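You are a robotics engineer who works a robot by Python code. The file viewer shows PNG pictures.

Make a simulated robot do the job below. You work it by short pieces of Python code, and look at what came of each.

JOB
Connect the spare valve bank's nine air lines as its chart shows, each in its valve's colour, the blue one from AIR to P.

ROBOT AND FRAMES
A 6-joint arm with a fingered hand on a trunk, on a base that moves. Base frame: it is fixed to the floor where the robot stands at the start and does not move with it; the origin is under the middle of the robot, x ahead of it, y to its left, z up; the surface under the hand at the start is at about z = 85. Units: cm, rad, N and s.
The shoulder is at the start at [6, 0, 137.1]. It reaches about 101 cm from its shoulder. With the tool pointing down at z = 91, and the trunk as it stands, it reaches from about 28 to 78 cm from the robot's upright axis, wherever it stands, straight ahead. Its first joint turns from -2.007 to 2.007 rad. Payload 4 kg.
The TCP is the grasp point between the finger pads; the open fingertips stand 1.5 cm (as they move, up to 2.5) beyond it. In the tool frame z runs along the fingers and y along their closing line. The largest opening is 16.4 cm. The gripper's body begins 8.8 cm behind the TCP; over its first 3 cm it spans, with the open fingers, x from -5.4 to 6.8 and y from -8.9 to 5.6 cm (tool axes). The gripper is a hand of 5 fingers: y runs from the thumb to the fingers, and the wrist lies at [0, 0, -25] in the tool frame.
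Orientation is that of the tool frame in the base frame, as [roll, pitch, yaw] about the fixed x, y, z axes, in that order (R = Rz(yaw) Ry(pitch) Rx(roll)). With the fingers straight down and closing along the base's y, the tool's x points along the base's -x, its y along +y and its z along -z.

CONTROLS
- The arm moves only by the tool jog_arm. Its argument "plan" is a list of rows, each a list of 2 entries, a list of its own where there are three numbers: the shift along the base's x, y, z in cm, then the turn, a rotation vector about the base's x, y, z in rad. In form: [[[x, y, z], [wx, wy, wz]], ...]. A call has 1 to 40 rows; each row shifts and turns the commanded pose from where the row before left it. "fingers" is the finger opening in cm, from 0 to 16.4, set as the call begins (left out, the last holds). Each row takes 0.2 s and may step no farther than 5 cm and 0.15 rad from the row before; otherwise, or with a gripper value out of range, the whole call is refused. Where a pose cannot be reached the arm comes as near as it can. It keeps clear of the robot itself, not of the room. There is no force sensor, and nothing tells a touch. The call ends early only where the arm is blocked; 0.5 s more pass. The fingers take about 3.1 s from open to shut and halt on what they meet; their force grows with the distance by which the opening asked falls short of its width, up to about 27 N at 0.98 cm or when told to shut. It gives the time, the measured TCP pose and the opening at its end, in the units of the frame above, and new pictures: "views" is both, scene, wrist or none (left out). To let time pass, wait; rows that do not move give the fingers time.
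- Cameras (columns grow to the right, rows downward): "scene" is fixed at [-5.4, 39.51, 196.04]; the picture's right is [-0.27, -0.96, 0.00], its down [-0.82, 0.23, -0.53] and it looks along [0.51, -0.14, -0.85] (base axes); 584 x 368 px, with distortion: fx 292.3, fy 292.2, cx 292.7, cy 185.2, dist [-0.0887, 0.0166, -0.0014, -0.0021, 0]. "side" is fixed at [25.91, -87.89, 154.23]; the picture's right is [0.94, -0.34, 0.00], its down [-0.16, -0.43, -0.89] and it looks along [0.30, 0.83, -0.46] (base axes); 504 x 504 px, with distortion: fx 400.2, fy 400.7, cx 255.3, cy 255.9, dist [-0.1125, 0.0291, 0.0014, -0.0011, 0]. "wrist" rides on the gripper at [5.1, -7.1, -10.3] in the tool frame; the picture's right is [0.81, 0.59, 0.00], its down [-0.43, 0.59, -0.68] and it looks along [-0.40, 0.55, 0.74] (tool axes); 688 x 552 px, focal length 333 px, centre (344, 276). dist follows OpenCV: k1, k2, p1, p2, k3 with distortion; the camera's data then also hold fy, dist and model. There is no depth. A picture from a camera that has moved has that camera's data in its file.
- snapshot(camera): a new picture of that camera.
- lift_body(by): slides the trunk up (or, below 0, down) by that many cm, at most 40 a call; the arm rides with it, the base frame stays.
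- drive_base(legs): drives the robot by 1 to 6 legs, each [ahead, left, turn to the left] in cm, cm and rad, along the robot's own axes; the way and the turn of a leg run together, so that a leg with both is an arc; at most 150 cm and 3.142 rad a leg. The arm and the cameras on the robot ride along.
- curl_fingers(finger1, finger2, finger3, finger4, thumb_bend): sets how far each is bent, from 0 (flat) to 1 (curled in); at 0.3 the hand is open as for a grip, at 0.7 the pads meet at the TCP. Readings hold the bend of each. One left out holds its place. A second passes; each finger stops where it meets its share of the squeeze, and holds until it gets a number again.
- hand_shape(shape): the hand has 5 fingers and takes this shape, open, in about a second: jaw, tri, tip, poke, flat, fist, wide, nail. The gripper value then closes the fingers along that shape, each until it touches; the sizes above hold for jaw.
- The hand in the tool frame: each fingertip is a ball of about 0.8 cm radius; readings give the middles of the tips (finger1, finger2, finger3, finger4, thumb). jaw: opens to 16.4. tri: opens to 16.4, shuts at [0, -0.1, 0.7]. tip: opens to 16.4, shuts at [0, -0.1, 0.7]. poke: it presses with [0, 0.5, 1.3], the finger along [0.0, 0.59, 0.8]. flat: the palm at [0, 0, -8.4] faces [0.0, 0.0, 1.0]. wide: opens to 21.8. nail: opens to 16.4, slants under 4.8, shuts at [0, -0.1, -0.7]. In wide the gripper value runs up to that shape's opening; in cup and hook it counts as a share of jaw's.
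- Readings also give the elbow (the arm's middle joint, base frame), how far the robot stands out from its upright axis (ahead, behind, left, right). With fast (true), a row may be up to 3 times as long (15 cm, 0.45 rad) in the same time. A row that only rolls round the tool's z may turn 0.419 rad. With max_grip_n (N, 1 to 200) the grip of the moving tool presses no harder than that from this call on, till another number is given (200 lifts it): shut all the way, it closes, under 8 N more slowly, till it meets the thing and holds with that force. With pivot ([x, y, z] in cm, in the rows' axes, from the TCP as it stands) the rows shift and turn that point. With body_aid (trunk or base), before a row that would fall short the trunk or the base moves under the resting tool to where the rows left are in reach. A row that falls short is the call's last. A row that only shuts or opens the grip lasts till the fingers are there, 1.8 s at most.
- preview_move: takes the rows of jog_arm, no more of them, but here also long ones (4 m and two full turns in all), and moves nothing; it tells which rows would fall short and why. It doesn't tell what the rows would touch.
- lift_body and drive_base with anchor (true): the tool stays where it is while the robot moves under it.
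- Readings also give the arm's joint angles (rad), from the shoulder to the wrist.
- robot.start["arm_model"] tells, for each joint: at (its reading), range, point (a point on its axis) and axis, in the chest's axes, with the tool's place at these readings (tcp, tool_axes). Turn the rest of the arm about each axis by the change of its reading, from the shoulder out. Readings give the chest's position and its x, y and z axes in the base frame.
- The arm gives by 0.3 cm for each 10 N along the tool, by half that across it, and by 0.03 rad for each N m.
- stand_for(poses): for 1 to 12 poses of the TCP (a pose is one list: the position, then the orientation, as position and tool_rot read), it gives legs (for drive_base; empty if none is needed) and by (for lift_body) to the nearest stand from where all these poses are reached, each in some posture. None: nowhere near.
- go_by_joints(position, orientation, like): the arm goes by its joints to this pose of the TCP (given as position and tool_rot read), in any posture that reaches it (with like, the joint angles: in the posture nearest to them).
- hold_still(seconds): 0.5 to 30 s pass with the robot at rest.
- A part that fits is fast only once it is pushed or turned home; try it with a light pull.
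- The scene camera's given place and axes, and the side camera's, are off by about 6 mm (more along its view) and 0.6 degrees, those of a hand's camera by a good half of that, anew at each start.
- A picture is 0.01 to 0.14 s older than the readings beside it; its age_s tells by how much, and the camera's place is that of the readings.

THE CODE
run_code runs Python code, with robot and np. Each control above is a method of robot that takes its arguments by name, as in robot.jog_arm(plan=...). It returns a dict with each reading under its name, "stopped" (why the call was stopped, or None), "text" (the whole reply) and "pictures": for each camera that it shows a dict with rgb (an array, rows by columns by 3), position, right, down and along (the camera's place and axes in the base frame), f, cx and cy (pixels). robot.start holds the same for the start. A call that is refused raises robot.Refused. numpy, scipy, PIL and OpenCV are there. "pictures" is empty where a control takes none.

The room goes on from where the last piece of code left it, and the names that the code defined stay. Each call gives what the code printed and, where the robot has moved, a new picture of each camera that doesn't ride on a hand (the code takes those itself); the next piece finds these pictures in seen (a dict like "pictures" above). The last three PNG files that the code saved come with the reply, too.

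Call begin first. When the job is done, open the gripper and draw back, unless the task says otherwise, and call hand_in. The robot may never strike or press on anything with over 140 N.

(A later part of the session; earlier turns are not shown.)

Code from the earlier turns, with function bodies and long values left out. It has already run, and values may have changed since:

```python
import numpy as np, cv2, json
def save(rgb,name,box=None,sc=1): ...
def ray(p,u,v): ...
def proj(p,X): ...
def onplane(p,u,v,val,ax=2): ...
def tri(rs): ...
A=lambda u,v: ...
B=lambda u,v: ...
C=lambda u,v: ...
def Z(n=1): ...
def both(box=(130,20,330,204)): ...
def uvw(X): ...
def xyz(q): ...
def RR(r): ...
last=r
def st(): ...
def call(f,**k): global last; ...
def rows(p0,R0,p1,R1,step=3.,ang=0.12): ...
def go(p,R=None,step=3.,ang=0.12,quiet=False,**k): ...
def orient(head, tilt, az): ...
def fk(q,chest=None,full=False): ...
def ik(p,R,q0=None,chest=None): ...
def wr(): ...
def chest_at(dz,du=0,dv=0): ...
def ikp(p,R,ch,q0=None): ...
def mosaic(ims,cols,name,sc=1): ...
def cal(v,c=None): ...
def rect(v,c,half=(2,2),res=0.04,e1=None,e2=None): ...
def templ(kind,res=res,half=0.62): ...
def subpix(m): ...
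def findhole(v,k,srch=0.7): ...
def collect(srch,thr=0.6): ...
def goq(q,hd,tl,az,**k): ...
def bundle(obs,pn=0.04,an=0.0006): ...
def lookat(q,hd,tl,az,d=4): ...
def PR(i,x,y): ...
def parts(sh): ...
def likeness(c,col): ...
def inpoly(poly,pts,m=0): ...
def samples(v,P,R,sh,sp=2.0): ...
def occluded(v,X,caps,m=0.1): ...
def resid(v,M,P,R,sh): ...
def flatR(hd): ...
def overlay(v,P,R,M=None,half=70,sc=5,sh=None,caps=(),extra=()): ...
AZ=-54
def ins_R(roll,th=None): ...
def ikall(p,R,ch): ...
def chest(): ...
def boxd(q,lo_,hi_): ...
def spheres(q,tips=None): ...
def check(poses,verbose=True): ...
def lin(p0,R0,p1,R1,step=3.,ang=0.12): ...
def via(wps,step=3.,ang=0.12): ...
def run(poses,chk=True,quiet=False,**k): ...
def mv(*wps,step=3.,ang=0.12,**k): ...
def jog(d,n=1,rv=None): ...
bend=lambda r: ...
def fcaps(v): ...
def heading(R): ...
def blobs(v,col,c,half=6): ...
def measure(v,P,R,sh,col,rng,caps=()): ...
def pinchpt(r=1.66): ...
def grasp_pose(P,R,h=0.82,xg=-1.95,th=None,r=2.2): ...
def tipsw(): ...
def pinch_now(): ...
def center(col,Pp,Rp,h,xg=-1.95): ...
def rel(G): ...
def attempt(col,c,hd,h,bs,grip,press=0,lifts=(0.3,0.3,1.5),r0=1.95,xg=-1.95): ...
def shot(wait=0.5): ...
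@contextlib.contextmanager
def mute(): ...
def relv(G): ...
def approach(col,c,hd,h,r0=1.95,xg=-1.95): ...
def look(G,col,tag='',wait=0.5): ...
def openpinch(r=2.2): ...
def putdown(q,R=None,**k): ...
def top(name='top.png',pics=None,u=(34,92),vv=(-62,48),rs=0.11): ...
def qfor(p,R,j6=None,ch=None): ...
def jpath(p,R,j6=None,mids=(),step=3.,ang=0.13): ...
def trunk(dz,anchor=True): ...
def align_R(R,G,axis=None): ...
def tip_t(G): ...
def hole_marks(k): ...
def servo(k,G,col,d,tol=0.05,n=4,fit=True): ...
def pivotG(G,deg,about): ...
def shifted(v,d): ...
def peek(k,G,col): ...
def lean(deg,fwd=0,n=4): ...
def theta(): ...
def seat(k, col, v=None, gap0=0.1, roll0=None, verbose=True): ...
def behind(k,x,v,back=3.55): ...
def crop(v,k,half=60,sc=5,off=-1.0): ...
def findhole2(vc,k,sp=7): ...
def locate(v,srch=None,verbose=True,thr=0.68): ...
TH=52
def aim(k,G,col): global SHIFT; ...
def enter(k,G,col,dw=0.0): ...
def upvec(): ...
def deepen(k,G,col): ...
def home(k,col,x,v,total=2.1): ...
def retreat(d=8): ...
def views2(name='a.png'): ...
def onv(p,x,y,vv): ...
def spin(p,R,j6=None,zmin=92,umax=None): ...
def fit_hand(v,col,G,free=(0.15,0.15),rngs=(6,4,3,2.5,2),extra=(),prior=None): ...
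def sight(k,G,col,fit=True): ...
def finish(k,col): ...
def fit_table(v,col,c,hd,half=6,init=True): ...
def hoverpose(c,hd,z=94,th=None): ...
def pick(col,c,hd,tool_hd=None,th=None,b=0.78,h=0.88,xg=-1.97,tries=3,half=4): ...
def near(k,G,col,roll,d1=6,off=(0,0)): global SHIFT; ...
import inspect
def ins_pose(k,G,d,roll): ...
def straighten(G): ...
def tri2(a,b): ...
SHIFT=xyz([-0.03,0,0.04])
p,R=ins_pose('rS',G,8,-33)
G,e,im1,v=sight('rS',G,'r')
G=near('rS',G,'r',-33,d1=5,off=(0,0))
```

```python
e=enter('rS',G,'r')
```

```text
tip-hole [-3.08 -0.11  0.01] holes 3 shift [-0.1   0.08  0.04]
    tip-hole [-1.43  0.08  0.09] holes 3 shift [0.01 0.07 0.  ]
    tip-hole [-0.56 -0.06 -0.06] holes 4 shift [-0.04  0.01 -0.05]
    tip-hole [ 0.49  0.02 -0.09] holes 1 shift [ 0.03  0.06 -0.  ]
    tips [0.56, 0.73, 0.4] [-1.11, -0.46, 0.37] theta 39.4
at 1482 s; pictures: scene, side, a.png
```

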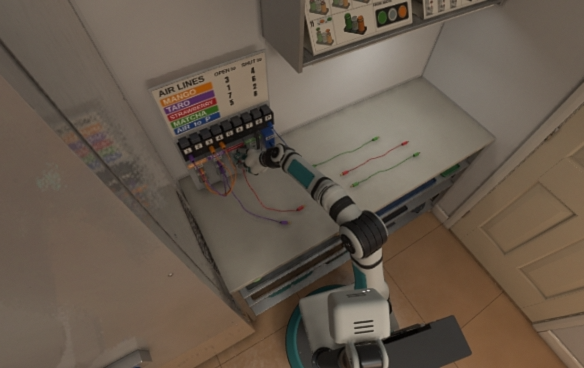

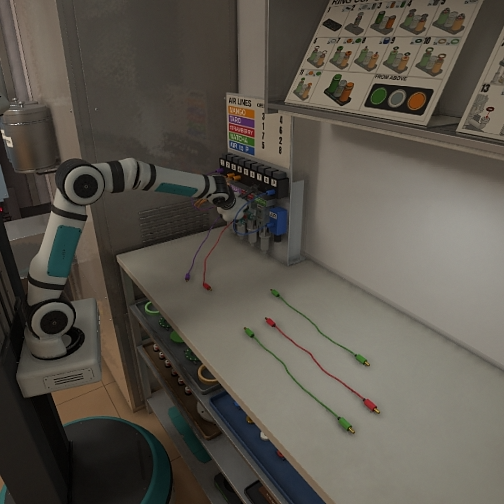

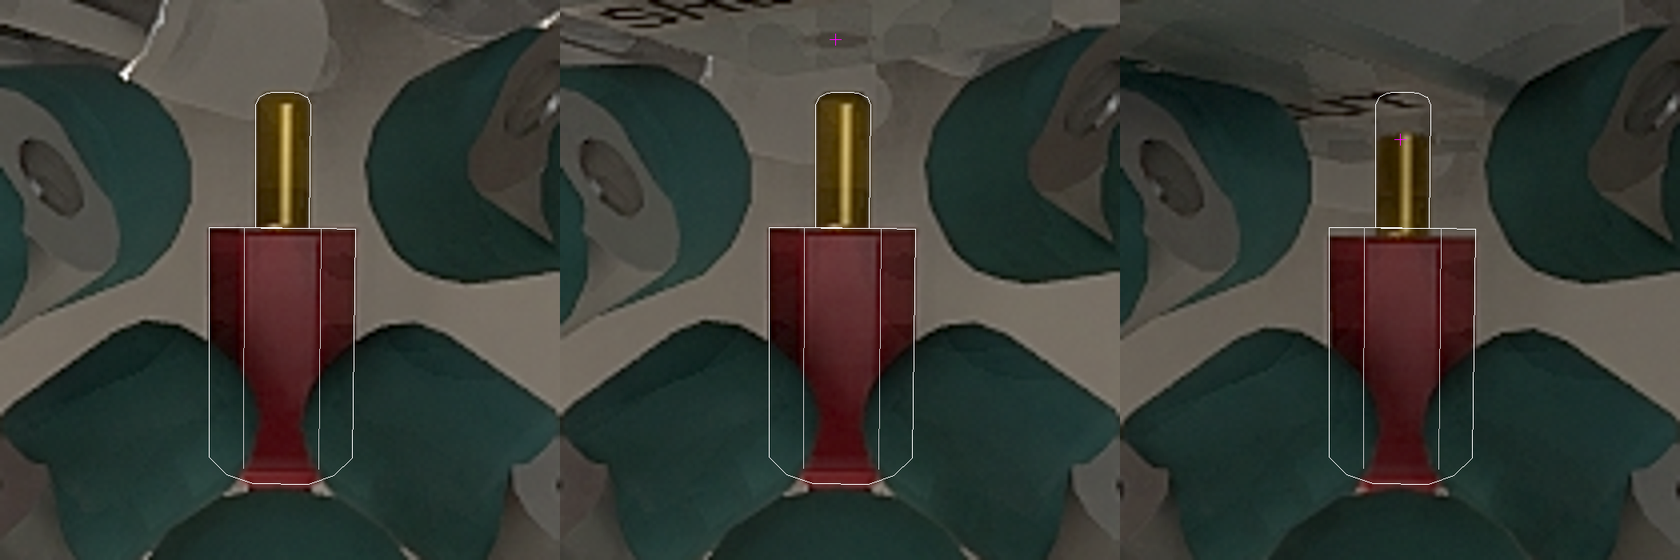

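```python
straighten(G)
x=finish('rS','r');print(x)
```

```text
straighten [-0.   -0.16  0.21]
    pinch [-2.43 -0.14  0.27] theta 48.0
    holes gO:0.96 gS:0.97 rO:0.93 res 0.15 shift [-0.08  0.06  0.  ]
    seat gap 0.62 off [ 0.04 -0.01] roll,pitch,yaw [27.38 -2.92 -2.27] n 73
    to behind [-0.36  0.44 -0.66]
    clamp [-4.11 -0.15  0.07]
    cmd 0.9 pinch [-3.83 -0.14  0.04] tcp [ 0.41 -0.05  0.17]
    cmd 1.4 pinch [-3.53 -0.04  0.02] tcp [0.71 0.05 0.15]
    cmd 1.8 pinch [-3.47 -0.08  0.04] tcp [ 0.93 -0.06  0.26]
    cmd 2.1 pinch [-3.47 -0.14  0.05] tcp [ 1.02 -0.18  0.38]
    holes gO:0.96 gS:0.97 rO:0.95 res 0.08 shift [-0.05  0.02  0.07]
    seat gap -0.04 off [ 0.04 -0.02] roll,pitch,yaw [34.01 -2.63 -2.52] n 70
[-0.04  0.04 -0.02  0.59 -0.05 -0.04]
at 1503 s; pictures: scene, side, c.png
```

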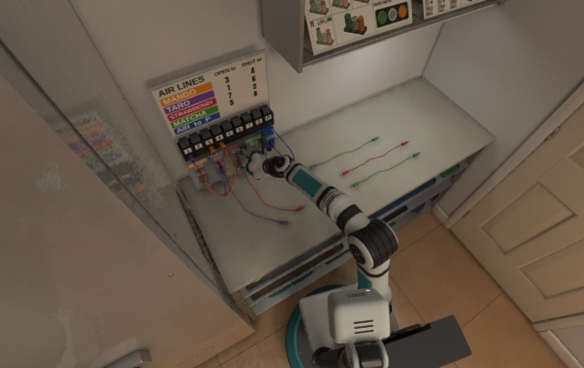

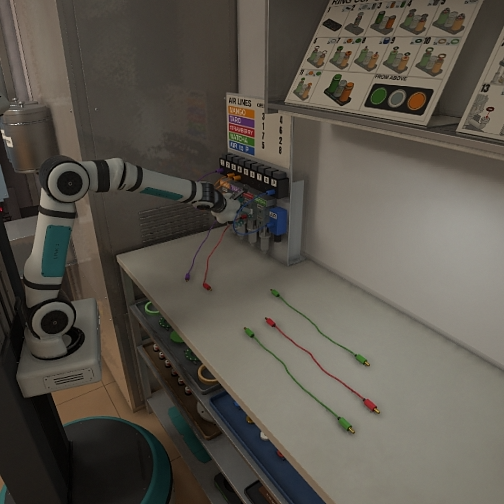

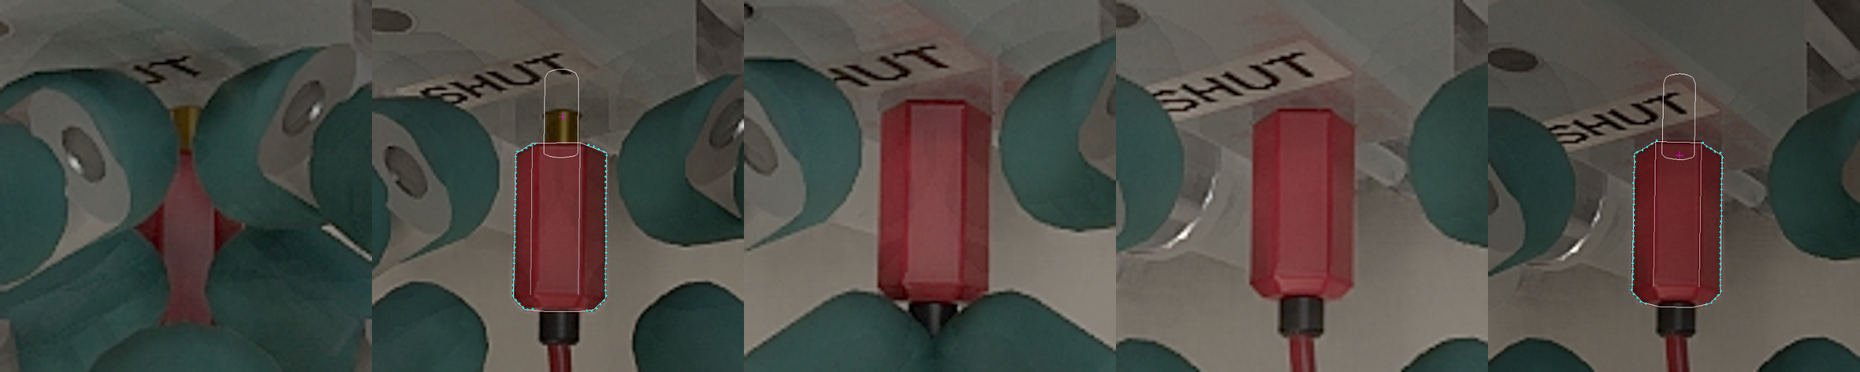

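```python
retreat(8)
mv((xyz([59,17,106]),None),step=2)
trunk(-30)
mv((xyz([53,16,106]),orient(50,TH,AZ)),step=2)
trunk(-14)
d=xyz([0,-10,0]);r=call('drive_base',legs=[[float(d[0]),float(d[1]),0]])
print(uvw(np.array(last['chest position'])),uvw(st()[0]),chest()[1].round(3))
c=(57.8,-19.3)
print([(hd,[np.round(q[3:],2) for z in (87,95) for q in ikall(*hoverpose(c,hd,z),chest())]) for hd in (70,75,80,85)])
top()
```

```text
check ok e 0.00 jump 0.06 j4..6 [0.92 0.49 2.07] [0.94 0.5  2.09] {}
  at [ 59.03  16.82 106.09] err [ 0.03 -0.18  0.09] 0.003 q [0.925, 0.501, 2.087]
  check ok e 0.00 jump 0.08 j4..6 [1.2  0.45 0.61] [1.64 0.85 1.17] {}
  at [ 52.9   15.98 105.91] err [-0.1  -0.02 -0.09] 0.007 q [1.194, 0.843, 0.613]
[  0.16  -0.17 122.96] [ 52.95   5.68 106.04] [[ 1.  0.  0.]
 [-0.  1.  0.]
 [-0. -0.  1.]]
[(70, [array([ 1.46,  0.93,  1.18, -0.06]), array([1.53, 0.89, 1.25, 0.01])]), (75, [array([ 1.38,  0.87,  1.24, -0.05]), array([1.45, 0.83, 1.31, 0.01])]), (80, [array([ 1.31,  0.81,  1.3 , -0.05]), array([1.37, 0.77, 1.37, 0.01])]), (85, [array([ 1.23,  0.75,  1.36, -0.05])])]
at 1516 s; pictures: scene, side, top.png
```

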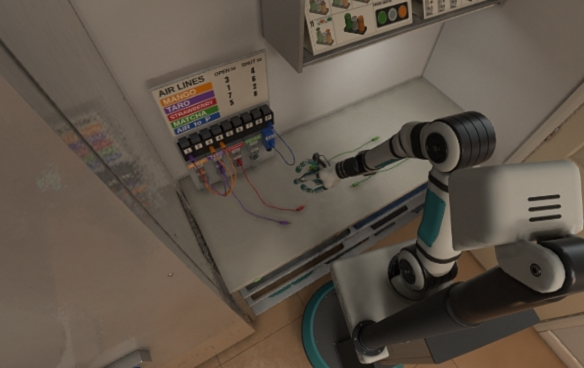

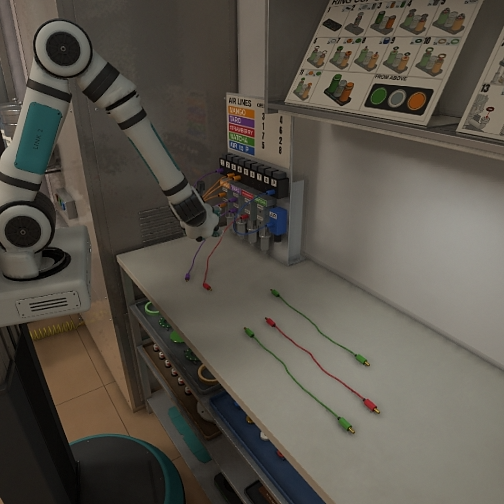

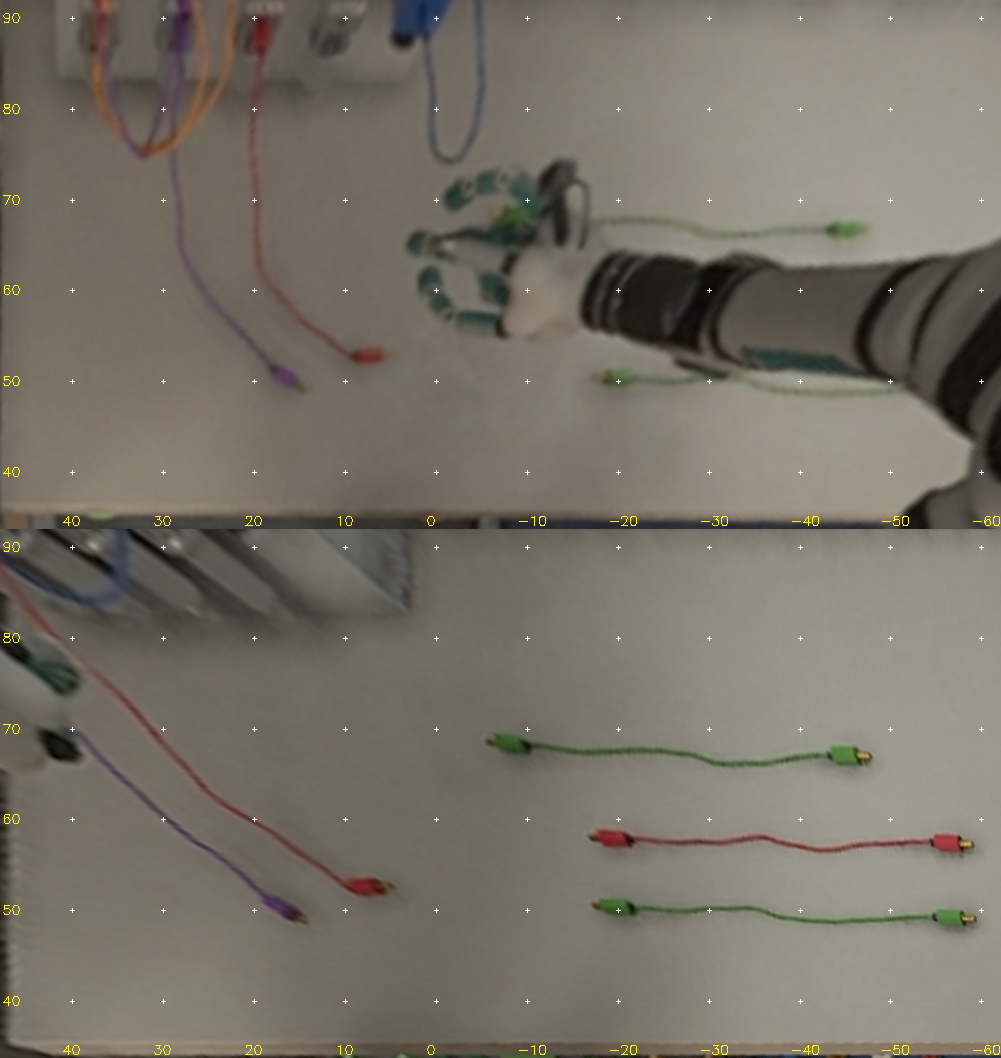

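```python
c=(53,7.3)
print([(hd,[np.round(q[3:],2) for z in (87,95) for q in ikall(*hoverpose(c,hd,z),chest())]) for hd in (-80,-90,-100)])
for dz in (0,-7,-14):
  print(dz,[(roll,[np.round(q[3:],2) for th in (42,50) for q in ikall(xyz([76,34.3,113]),ins_R(roll,th),chest_at(dz,0,0))]) for roll in (0,8)])
for dz in (5,0,-7,-14):
  print('pS',dz,[(hd,[np.round(q[3:],2) for z in (87,) for q in ikall(*hoverpose((50.3,16.3),hd,z),chest_at(dz,0,10))]) for hd in (-100,-108,-115)])
```

```text
[(-80, [array([ 1.68, -0.92,  1.13, -1.06]), array([ 1.74, -0.86,  1.21, -1.14])]), (-90, [array([ 1.55, -0.78,  1.23, -1.07]), array([ 1.61, -0.74,  1.31, -1.14])]), (-100, [array([ 1.43, -0.67,  1.33, -1.07])])]
0 [(0, [array([ 1.32, -1.05,  0.44, -2.3 ]), array([ 1.41, -1.53,  0.46, -1.82])]), (8, [array([ 1.25, -1.03,  0.58, -2.4 ]), array([ 1.34, -1.41,  0.57, -2.03])])]
-7 [(0, [array([ 1.33, -0.88,  0.5 , -2.49]), array([ 1.43, -1.33,  0.47, -2.05])]), (8, [array([ 1.26, -0.92,  0.64, -2.54]), array([ 1.37, -1.27,  0.59, -2.2 ])])]
-14 [(0, [array([ 1.31, -0.74,  0.59, -2.66]), array([ 1.42, -1.12,  0.51, -2.28])]), (8, [array([ 1.23, -0.8 ,  0.72, -2.69]), array([ 1.35, -1.11,  0.63, -2.39])])]
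pS 5 [(-100, [array([ 1.11, -0.69,  1.22, -0.98])]), (-108, [array([ 0.99, -0.59,  1.31, -0.98])]), (-115, [array([ 0.89, -0.52,  1.38, -0.97])])]
pS 0 [(-100, [array([ 1.26, -0.69,  1.22, -0.97])]), (-108, [array([ 1.16, -0.6 ,  1.29, -0.97])]), (-115, [array([ 1.08, -0.52,  1.36, -0.96])])]
pS -7 [(-100, [array([ 1.43, -0.69,  1.23, -0.99])]), (-108, [array([ 1.34, -0.6 ,  1.31, -0.98])]), (-115, [array([ 1.26, -0.52,  1.37, -0.97])])]
pS -14 [(-100, [array([ 1.55, -0.68,  1.27, -1.02])]), (-108, [array([ 1.46, -0.59,  1.34, -1.01])]), (-115, [array([ 1.39, -0.52,  1.4 , -0.99])])]
at 1516 s; pictures: none, as the robot has not moved
```

```python
trunk(-8)
spin(xyz([51,8,106]),orient(-70,40,AZ),-1.3)
mv(hoverpose(c,-86,95),step=2)
G=pick('r',c,-90,tool_hd=-88,half=3)
```

```text
check ok e 0.00 jump 0.14 j4..6 [-0.87  0.81 -1.34] [ 1.66  1.24 -0.24] {}
  at [ 51.03   8.03 105.76] err [ 0.03  0.03 -0.24] 0.004 q [-0.869, 0.958, -1.33]
  check ok e 0.00 jump 0.09 j4..6 [-0.88  0.99 -1.27] [-0.81  1.22 -1.09] {}
  at [52.78 10.21 95.04] err [-0.03  0.12  0.04] 0.009 q [-0.803, 1.227, -1.086]
  plug [ 52.68   5.78 -86.22  85.68] n 76 good 76 tip 16
    open [-2.05  1.8   0.22  0.15] mismatch 2
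    closed along,side,above,pitch [-1.95  1.09  0.61  8.08] plug z 86.00 tip h [1.19 1.22] 0.7 0.7
    lifted along,side,above,pitch [-1.96  1.09  0.72  8.69] plug z 87.67 tip h [3.09 3.12] 0.7 0.7
at 1537 s; pictures: scene, side, pick0.png
```

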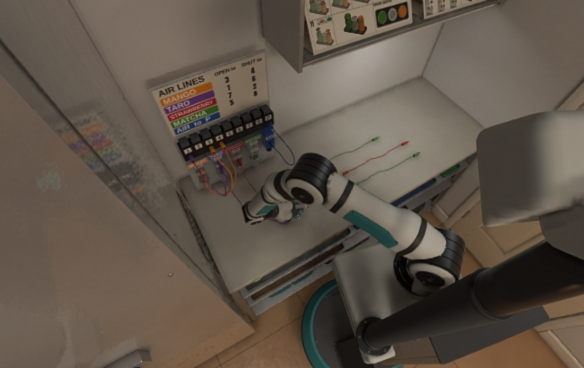

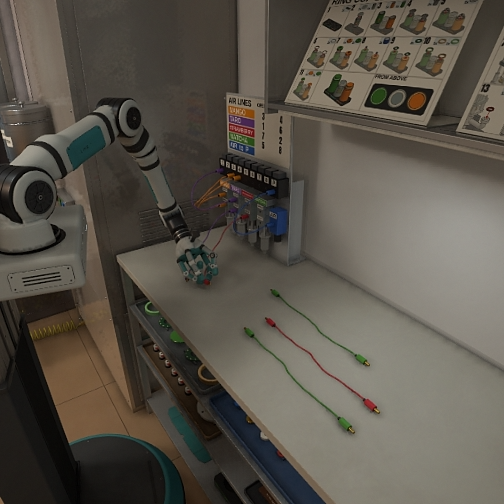

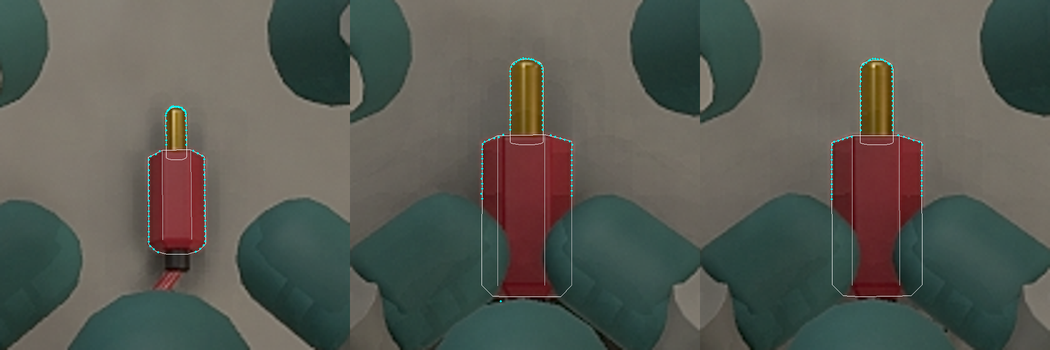

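```python
mv((xyz([56,11,98]),orient(-72,TH,AZ)),(xyz([62,17,110]),orient(-40,TH,AZ)),step=1.5)
G,im,v=look(G,'r','up')
mv((xyz([67,24,116.5]),ins_R(10)),(xyz([69,31,116]),ins_R(4)),step=1.3,ang=0.08)
G,e,im,v=sight('2',G,'r')
G=near('2',G,'r',0,d1=4.5,off=(0,0.3))
print(theta())
views2('b.png')
```

```text
check ok e 0.00 jump 0.03 j4..6 [-1.27  0.93 -1.46] [-0.85  1.16 -1.04] {}
  at [ 62.29  16.94 110.17] err [ 0.29 -0.06  0.17] 0.010 q [-1.257, 0.937, -1.475]
    up along,side,above,pitch [-1.93  1.09  0.62  9.67] plug z 109.47 tip h [24.8  24.82] 0.7 0.7
  check ok e 0.00 jump 0.05 j4..6 [-1.6   0.54 -1.89] [-1.29  0.91 -1.51] {}
  at [ 68.8   31.04 115.87] err [-0.2   0.04 -0.13] 0.011 q [-1.51, 0.534, -1.873]
    holes 7:0.81 6:0.82 5:0.80 2:0.78 res 0.10 shift [ 0.   -0.03 -0.03]
    tip-hole [-6.25 -3.29  2.64] yaw 0.7 pitch 11.8 grip [-1.99  1.05  0.69 11.95] tip_t [ 1.22 -1.51  3.11] | free [ 0.64 11.92] [ 1.23 -1.53  3.07]
  check ok e 0.00 jump 0.19 j4..6 [-1.34  0.49 -2.36] [-0.97  0.51 -2.03] {}
  at [ 70.67  34.43 114.26] err [-0.06  0.07  0.13] 0.009 q [-0.963, 0.508, -2.368]
    holes 5:0.77 2:0.85 res 0.03 shift [-0.02 -0.08  0.  ]
    tip-hole [-4.58 -0.01  0.4 ] yaw -0.3 pitch 2.4 grip [-1.97  1.05  0.65 12.55] tip_t [ 1.25 -1.54  3.04] | free [ 0.57 11.76] [ 1.26 -1.55  3.01]
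  check ok e 0.00 jump 0.03 j4..6 [-0.95  0.5  -2.4 ] [-0.94  0.51 -2.39] {}
  at [ 72.34  34.35 113.68] err [ 0.08 -0.1  -0.07] 0.004 q [-0.951, 0.496, -2.391]
    holes 5:0.83 2:0.80 res 0.18 shift [-0.08  0.05 -0.07]
    tip-hole [-2.99 -0.03 -0.15] yaw -0.2 pitch 3.0 grip [-2.02  1.    0.66 12.98] tip_t [ 1.25 -1.55  3.04] | free [ 0.55 11.96] [ 1.27 -1.56  2.99]
    holes 5:0.79 2:0.85 res 0.04 shift [-0.1   0.08  0.01]
    tip-hole [-2.94 -0.05  0.08] yaw -0.1 pitch 2.9 grip [-2.02  1.    0.66 12.89] tip_t [ 1.25 -1.54  3.05] | free [ 0.54 11.91] [ 1.26 -1.56  3.  ]
42.030958107899124
at 1552 s; pictures: scene, side, a.png, b.png
```

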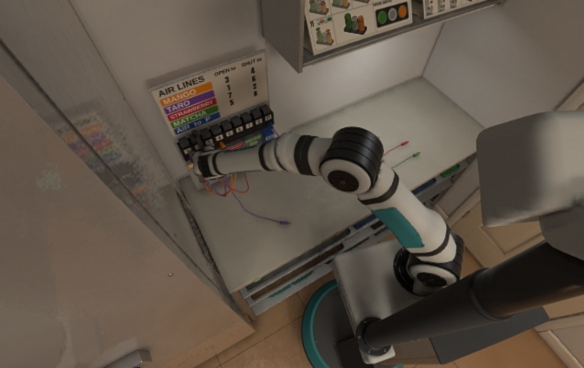

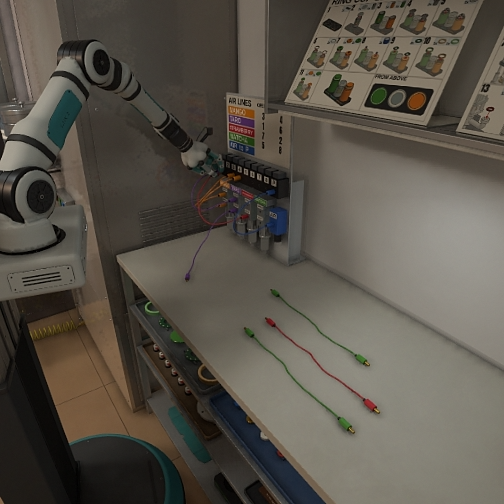

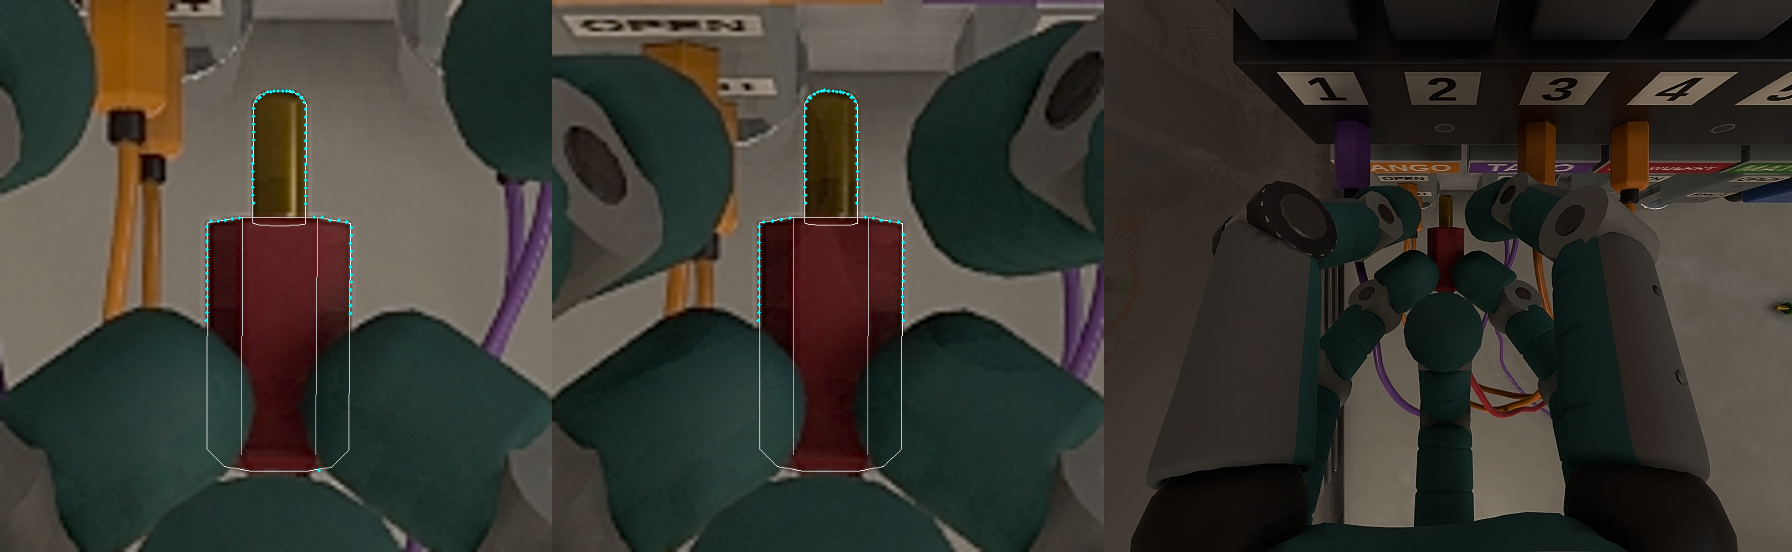

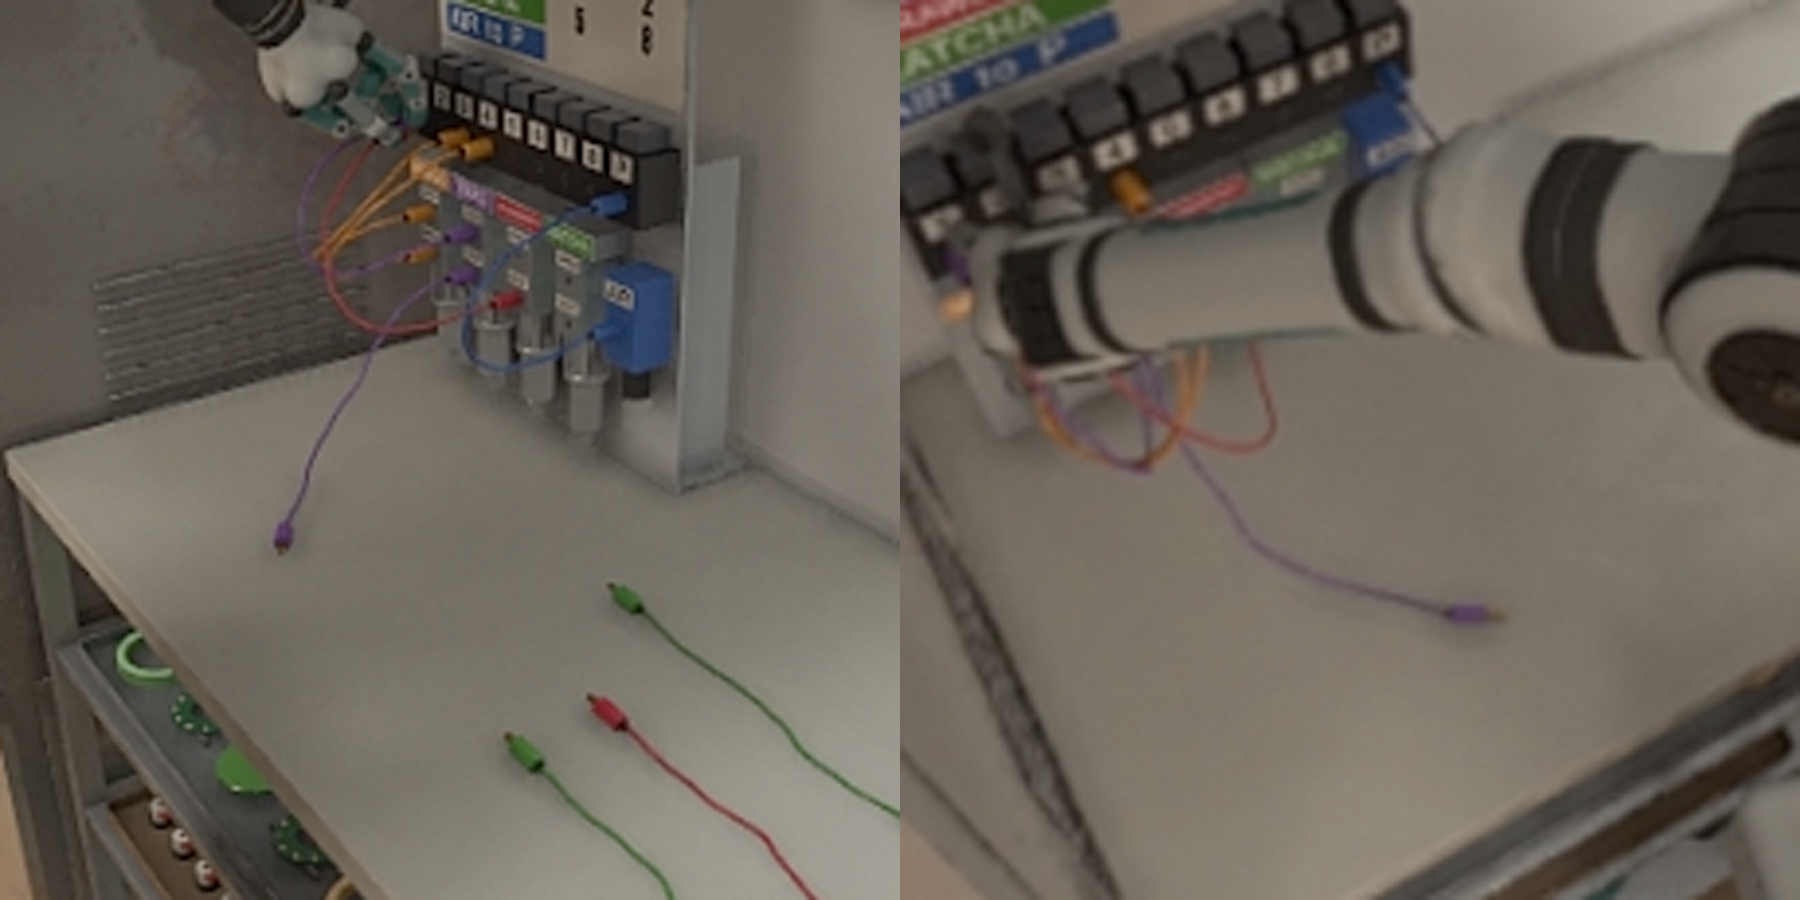

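```python
S0=SHIFT.copy()
e=enter('2',G,'r')
if np.linalg.norm(SHIFT-S0)>0.13: SHIFT=S0
print(uvw(SHIFT))
```

```text
tip-hole [-2.94 -0.06  0.08] holes 2 shift [-0.1   0.08  0.01]
    tip-hole [-1.3   0.01 -0.04] holes 2 shift [-0.04 -0.   -0.02]
    tip-hole [-0.62 -0.01 -0.04] holes 2 shift [-0.11  0.01  0.09]
    tip-hole [0.38 0.07 0.14] holes 1 shift [-0.05  0.06  0.03]
    tips [0.62, 0.87, 0.45] [-0.93, -0.35, 0.4] theta 42.1
[-0.07  0.04  0.04]
at 1556 s; pictures: scene, side, a.png
```

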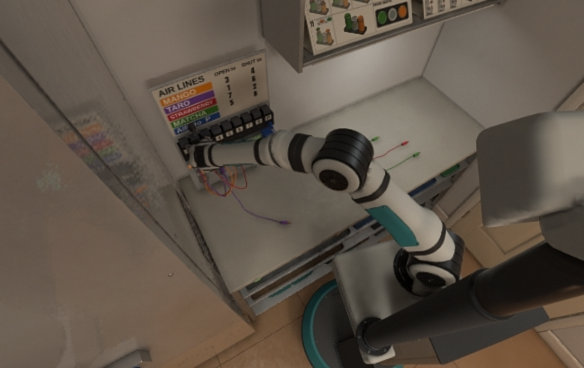

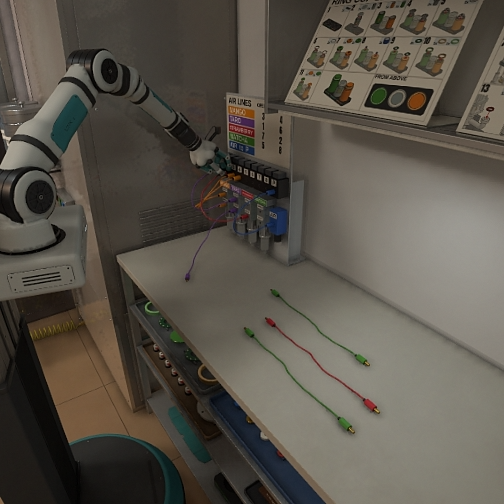

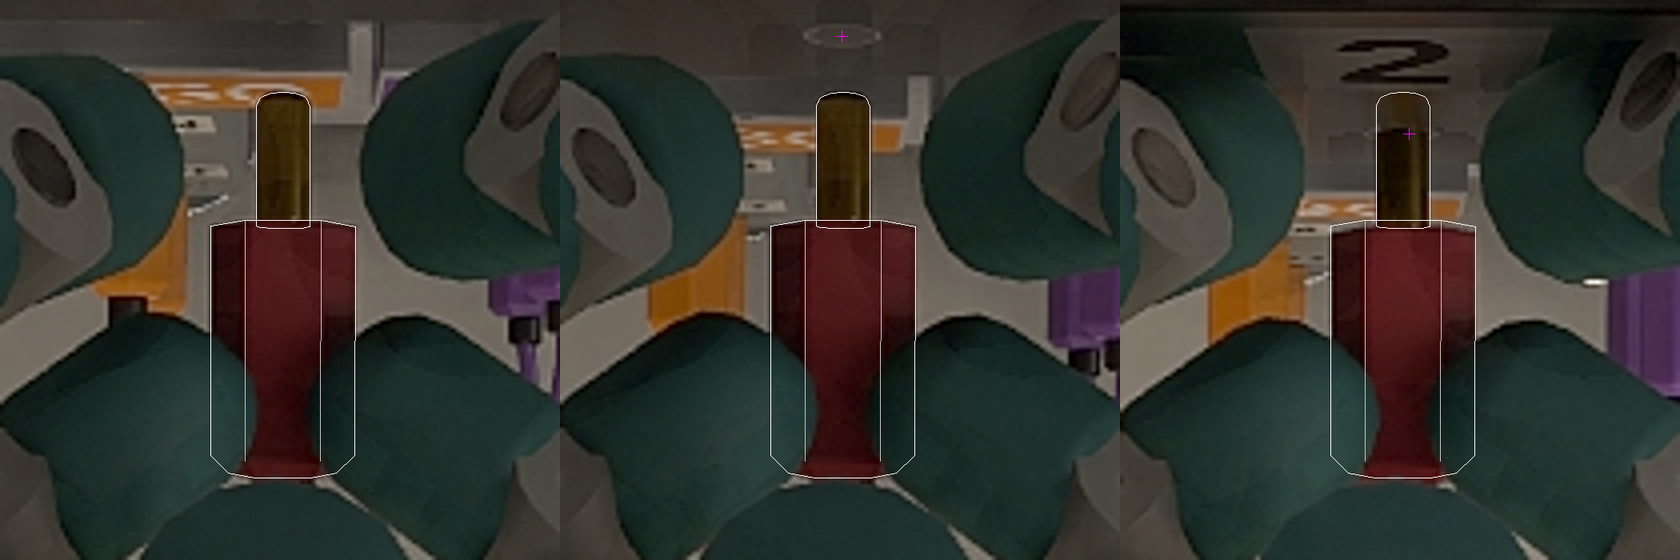

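```python
x=finish('2','r');print(x)
```

```text
pinch [-2.51  0.03  0.45] theta 47.8
    holes 5:0.82 res 0.01 shift [-0.07  0.02  0.05]
    seat gap 0.68 off [ 0.03 -0.01] roll,pitch,yaw [ 2.   -1.57  1.31] n 66
    to behind [-0.23 -0.04 -0.79]
    clamp [-3.96  0.03  0.19]
    cmd 0.9 pinch [-3.92  0.09  0.12] tcp [0.31 0.01 0.16]
    cmd 1.4 pinch [-3.47  0.05 -0.01] tcp [ 0.8  -0.03 -0.01]
    cmd 1.8 pinch [-3.44  0.    0.01] tcp [0.9  0.01 0.13]
    cmd 2.1 pinch [-3.02  0.19  0.16] tcp [1.27 0.18 0.2 ]
    holes 5:0.82 res 0.00 shift [-0.06  0.04  0.04]
    seat gap -0.00 off [0.05 0.2 ] roll,pitch,yaw [-2.64 -3.35 -0.46] n 65
[-0.    0.05  0.2  -0.05 -0.06 -0.01]
at 1577 s; pictures: scene, side, c.png
```

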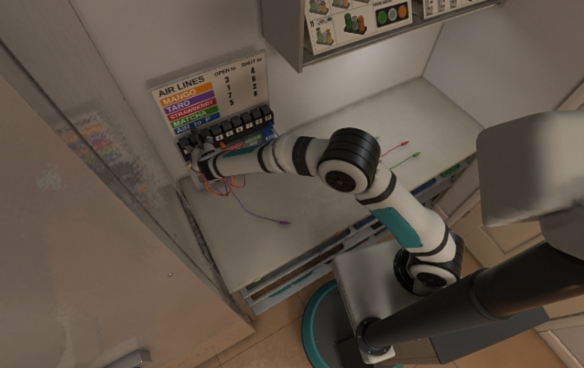

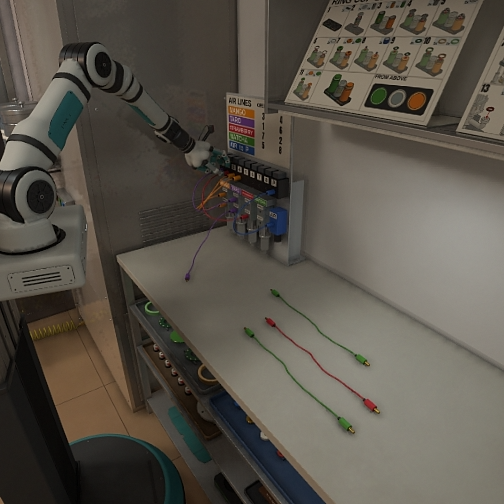

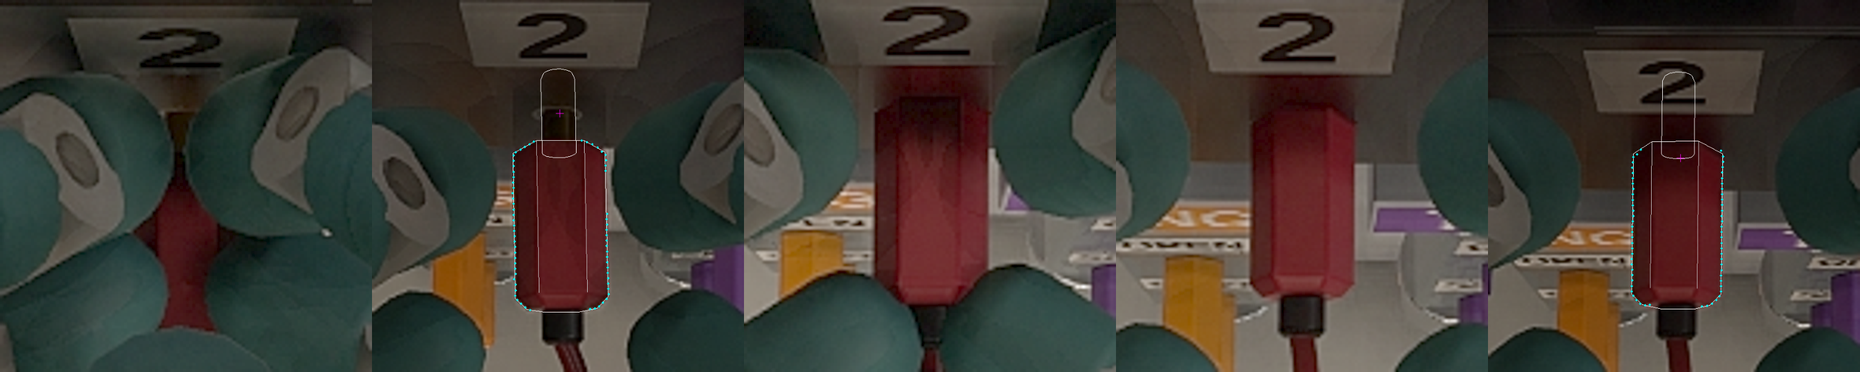

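```python
src=inspect.getsource(home).replace("        if pp[0]>-2.7: print('    SLIPPED');break\n","        if pp[0]>-2.7: print('    SLIPPED');break\n        if done>1.7 and pp[0]>-3.56: break\n");exec(src)
retreat(9)
mv((xyz([60,29,124]),None),(xyz([53,18,118]),ins_R(10)),step=2.5)
c=(57.8,-19.3)
spin(xyz([51,4,114]),orient(50,TH,AZ),0.0)
mv((xyz([53,-12,106]),orient(65,TH,AZ)),hoverpose(c,76,98),step=2.5)
mv(hoverpose(c,78))
G=pick('r',c,90,tool_hd=80)
```

```text
check ok e 0.00 jump 0.09 j4..6 [-1.71  0.54 -2.24] [-1.11  0.62 -1.67] {}
  at [ 53.06  17.94 117.94] err [ 0.06 -0.06 -0.06] 0.007 q [-1.71, 0.62, -1.682]
  check ok e 0.00 jump 0.13 j4..6 [-1.58  0.64 -1.68] [1.54 1.11 0.05] {}
  at [ 51.02   3.98 114.15] err [ 0.02 -0.02  0.15] 0.003 q [1.546, 0.805, 0.037]
  check ok e 0.00 jump 0.11 j4..6 [ 0.82  0.85 -0.05] [1.48 1.31 0.02] {}
  at [ 57.01 -22.63  97.88] err [ 0.03 -0.03 -0.12] 0.005 q [0.82, 1.304, -0.012]
  check ok e 0.00 jump 0.05 j4..6 [ 0.81  1.3  -0.04] [ 0.82  1.3  -0.03] {}
  at [ 57.07 -21.84  94.04] err [-0.19  0.    0.04] 0.007 q [0.806, 1.3, -0.04]
  plug [ 57.89 -19.03  88.64  85.68] n 77 good 76 tip 16
    open [-2.09  1.79  0.35  0.18] mismatch 9
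    closed along,side,above,pitch [-2.08  1.16  0.46  3.16] plug z 86.21 tip h [1.52 1.43] 0.7 0.7
    lifted along,side,above,pitch [-2.12  1.16  0.73  5.06] plug z 87.67 tip h [3.25 3.16] 0.7 0.7
at 1609 s; pictures: scene, side, pick0.png
```

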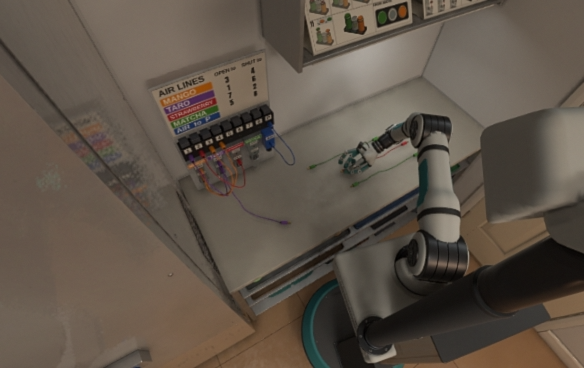

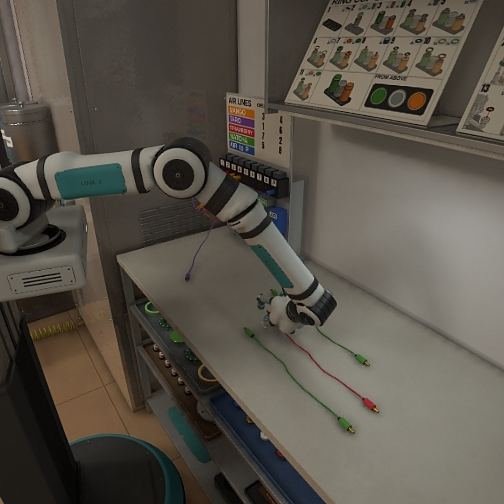

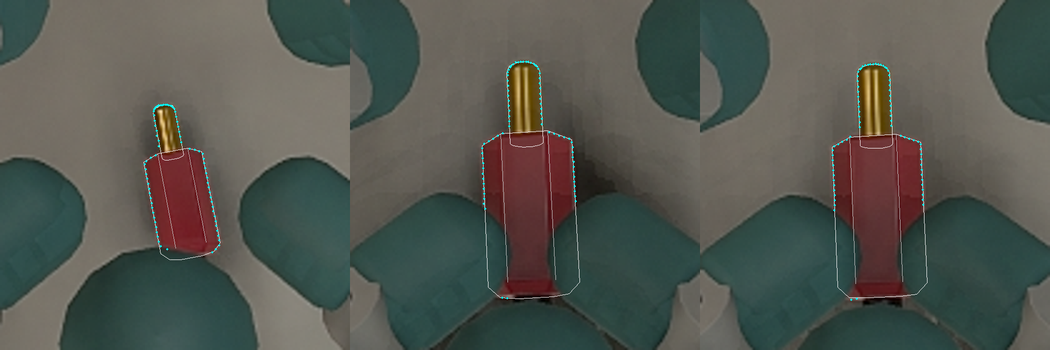

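```python
mv((xyz([57,-10,91]),orient(78,TH,AZ)),(xyz([55,8,94]),orient(75,TH,AZ)),(xyz([58,18,99]),orient(68,TH,AZ)),(xyz([56.5,28,102]),orient(72,TH,AZ)),(xyz([55.5,39.5,103]),orient(78,TH,AZ)),step=1.3)
G,im,v=look(G,'r','dragged')
mv((xyz([55,29,104]),orient(62,TH,AZ)),(xyz([58,19,104]),orient(42,TH,AZ)),step=1.5)
trunk(-25);trunk(-43)
G,im,v=look(G,'r','ready')
p,R=ins_pose('rO',G,8,-35);mv((p+xyz([0,-1,0]),R),step=1.5,ang=0.08)
G,e,im1,v=sight('rO',G,'r')
save(v['rgb'],'b.png');top()
```

```text
check ok e 0.00 jump 0.05 j4..6 [ 0.82  0.68 -0.29] [1.78 1.26 0.03] {}
  at [ 55.3   39.57 103.05] err [-0.2   0.07  0.05] 0.008 q [1.77, 0.696, 0.014]
    dragged along,side,above,pitch [-2.03  1.04  0.61 10.05] plug z 102.45 tip h [17.71 17.68] 0.7 0.7
  check ok e 0.00 jump 0.05 j4..6 [ 1.81  0.66 -0.37] [ 2.42  0.69 -0.02] {}
  at [ 58.04  19.12 103.98] err [ 0.04  0.12 -0.02] 0.009 q [2.424, 0.639, -0.363]
    ready along,side,above,pitch [-2.01  1.04  0.66 13.68] plug z 103.45 tip h [18.64 18.6 ] 0.7 0.7
  check ok e 0.00 jump 0.11 j4..6 [0.66 0.42 1.48] [0.84 0.54 2.51] {}
  at [ 67.25  20.28 104.35] err [0.16 0.2  0.13] 0.005 q [0.641, 0.417, 2.532]
    no holes seen
    tip-hole [-8.02 -0.77  0.24] yaw -2.7 pitch 3.9 grip [-2.01  1.04  0.67 14.31] tip_t [ 1.28 -1.72  3.03] | free [ 0.62 14.01] [ 1.29 -1.73  2.99]
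at 1635 s; pictures: scene, side, b.png, top.png
```

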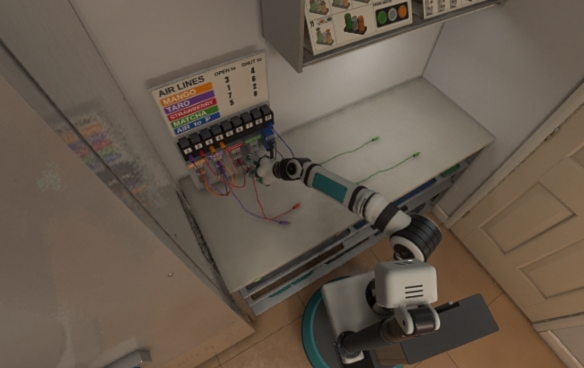

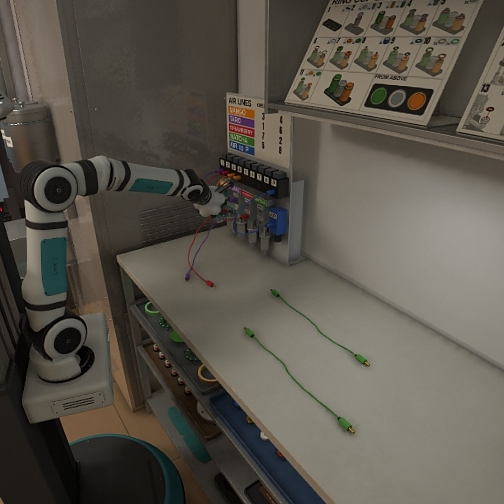

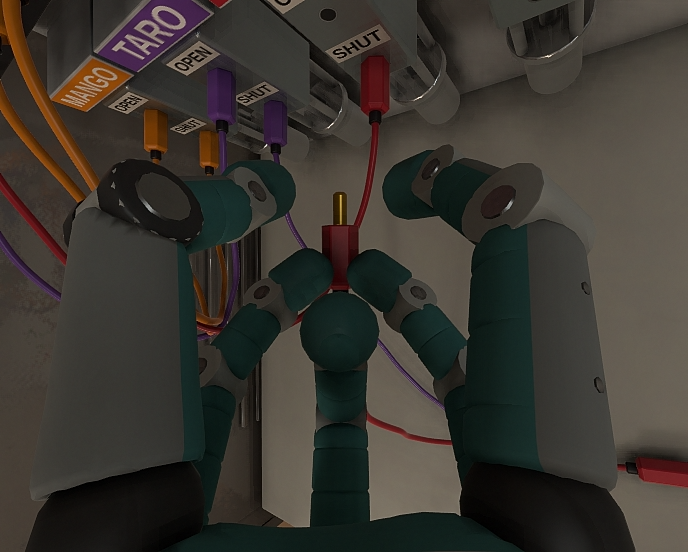

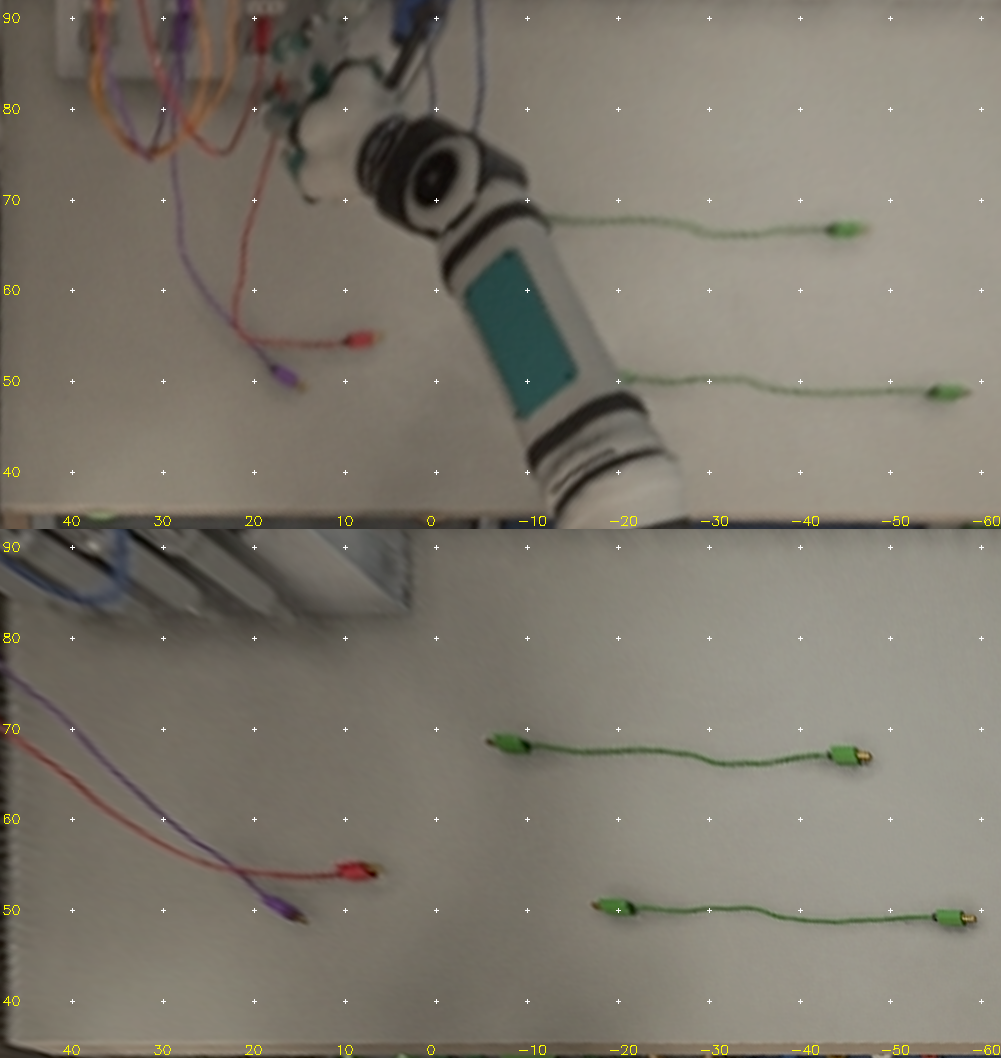

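```python
trunk(-46)
G=near('rO',G,'r',-36,d1=5,off=(0,0))
print(theta(),last['joint angles'])
import shutil;shutil.copy('a.png','b.png') if __import__('os').path.exists('a.png') else None
S0=SHIFT.copy()
e=enter('rO',G,'r')
if np.linalg.norm(SHIFT-S0)>0.15: SHIFT=S0
```

```text
check ok e 0.00 jump 0.05 j4..6 [0.57 0.49 2.62] [0.58 0.5  2.62] {}
  at [ 69.98  21.02 104.16] err [-0.11 -0.06 -0.04] 0.009 q [0.565, 0.504, 2.627]
    holes gS:0.95 rO:0.94 res 0.12 shift [-0.1   0.04 -0.01]
    tip-hole [-5.3   0.02  0.01] yaw -3.1 pitch 3.8 grip [-2.    1.04  0.69 15.21] tip_t [ 1.3  -1.74  3.  ] | free [ 0.65 14.9 ] [ 1.3  -1.74  2.98]
  check ok e 0.00 jump 0.04 j4..6 [0.58 0.51 2.61] [0.58 0.51 2.61] {}
  at [ 72.15  21.25 104.14] err [-0.04  0.18 -0.04] 0.005 q [0.581, 0.517, 2.613]
    holes gO:0.98 gS:0.89 rO:0.94 res 0.29 shift [-0.06  0.04  0.06]
    tip-hole [-3.05  0.09  0.05] yaw -3.2 pitch 4.4 grip [-1.99  1.04  0.68 15.63] tip_t [ 1.31 -1.75  2.97] | free [ 0.63 15.19] [ 1.31 -1.76  2.95]
    holes gO:0.98 gS:0.92 rO:0.96 res 0.08 shift [-0.13 -0.   -0.04]
    tip-hole [-3.07 -0.1   0.02] yaw -3.2 pitch 4.6 grip [-2.    1.04  0.68 15.53] tip_t [ 1.31 -1.75  2.98] | free [ 0.64 15.14] [ 1.31 -1.75  2.96]
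42.02741608598972 [-0.503, 0.192, 0.0, 1.614, 0.583, 0.508, 2.602]
    tip-hole [-3.07 -0.1   0.03] holes 3 shift [-0.13 -0.   -0.03]
    tip-hole [-1.33  0.09  0.02] holes 4 shift [-0.08  0.07 -0.06]
    tip-hole [-0.5  -0.04  0.05] holes 3 shift [-0.1   0.01 -0.  ]
    tip-hole [ 0.37 -0.   -0.02] holes 3 shift [-0.06  0.04  0.04]
    tips [0.66, 0.71, 0.43] [-0.87, -0.46, 0.44] theta 42.2
at 1646 s; pictures: scene, side, b.png, a.png
```

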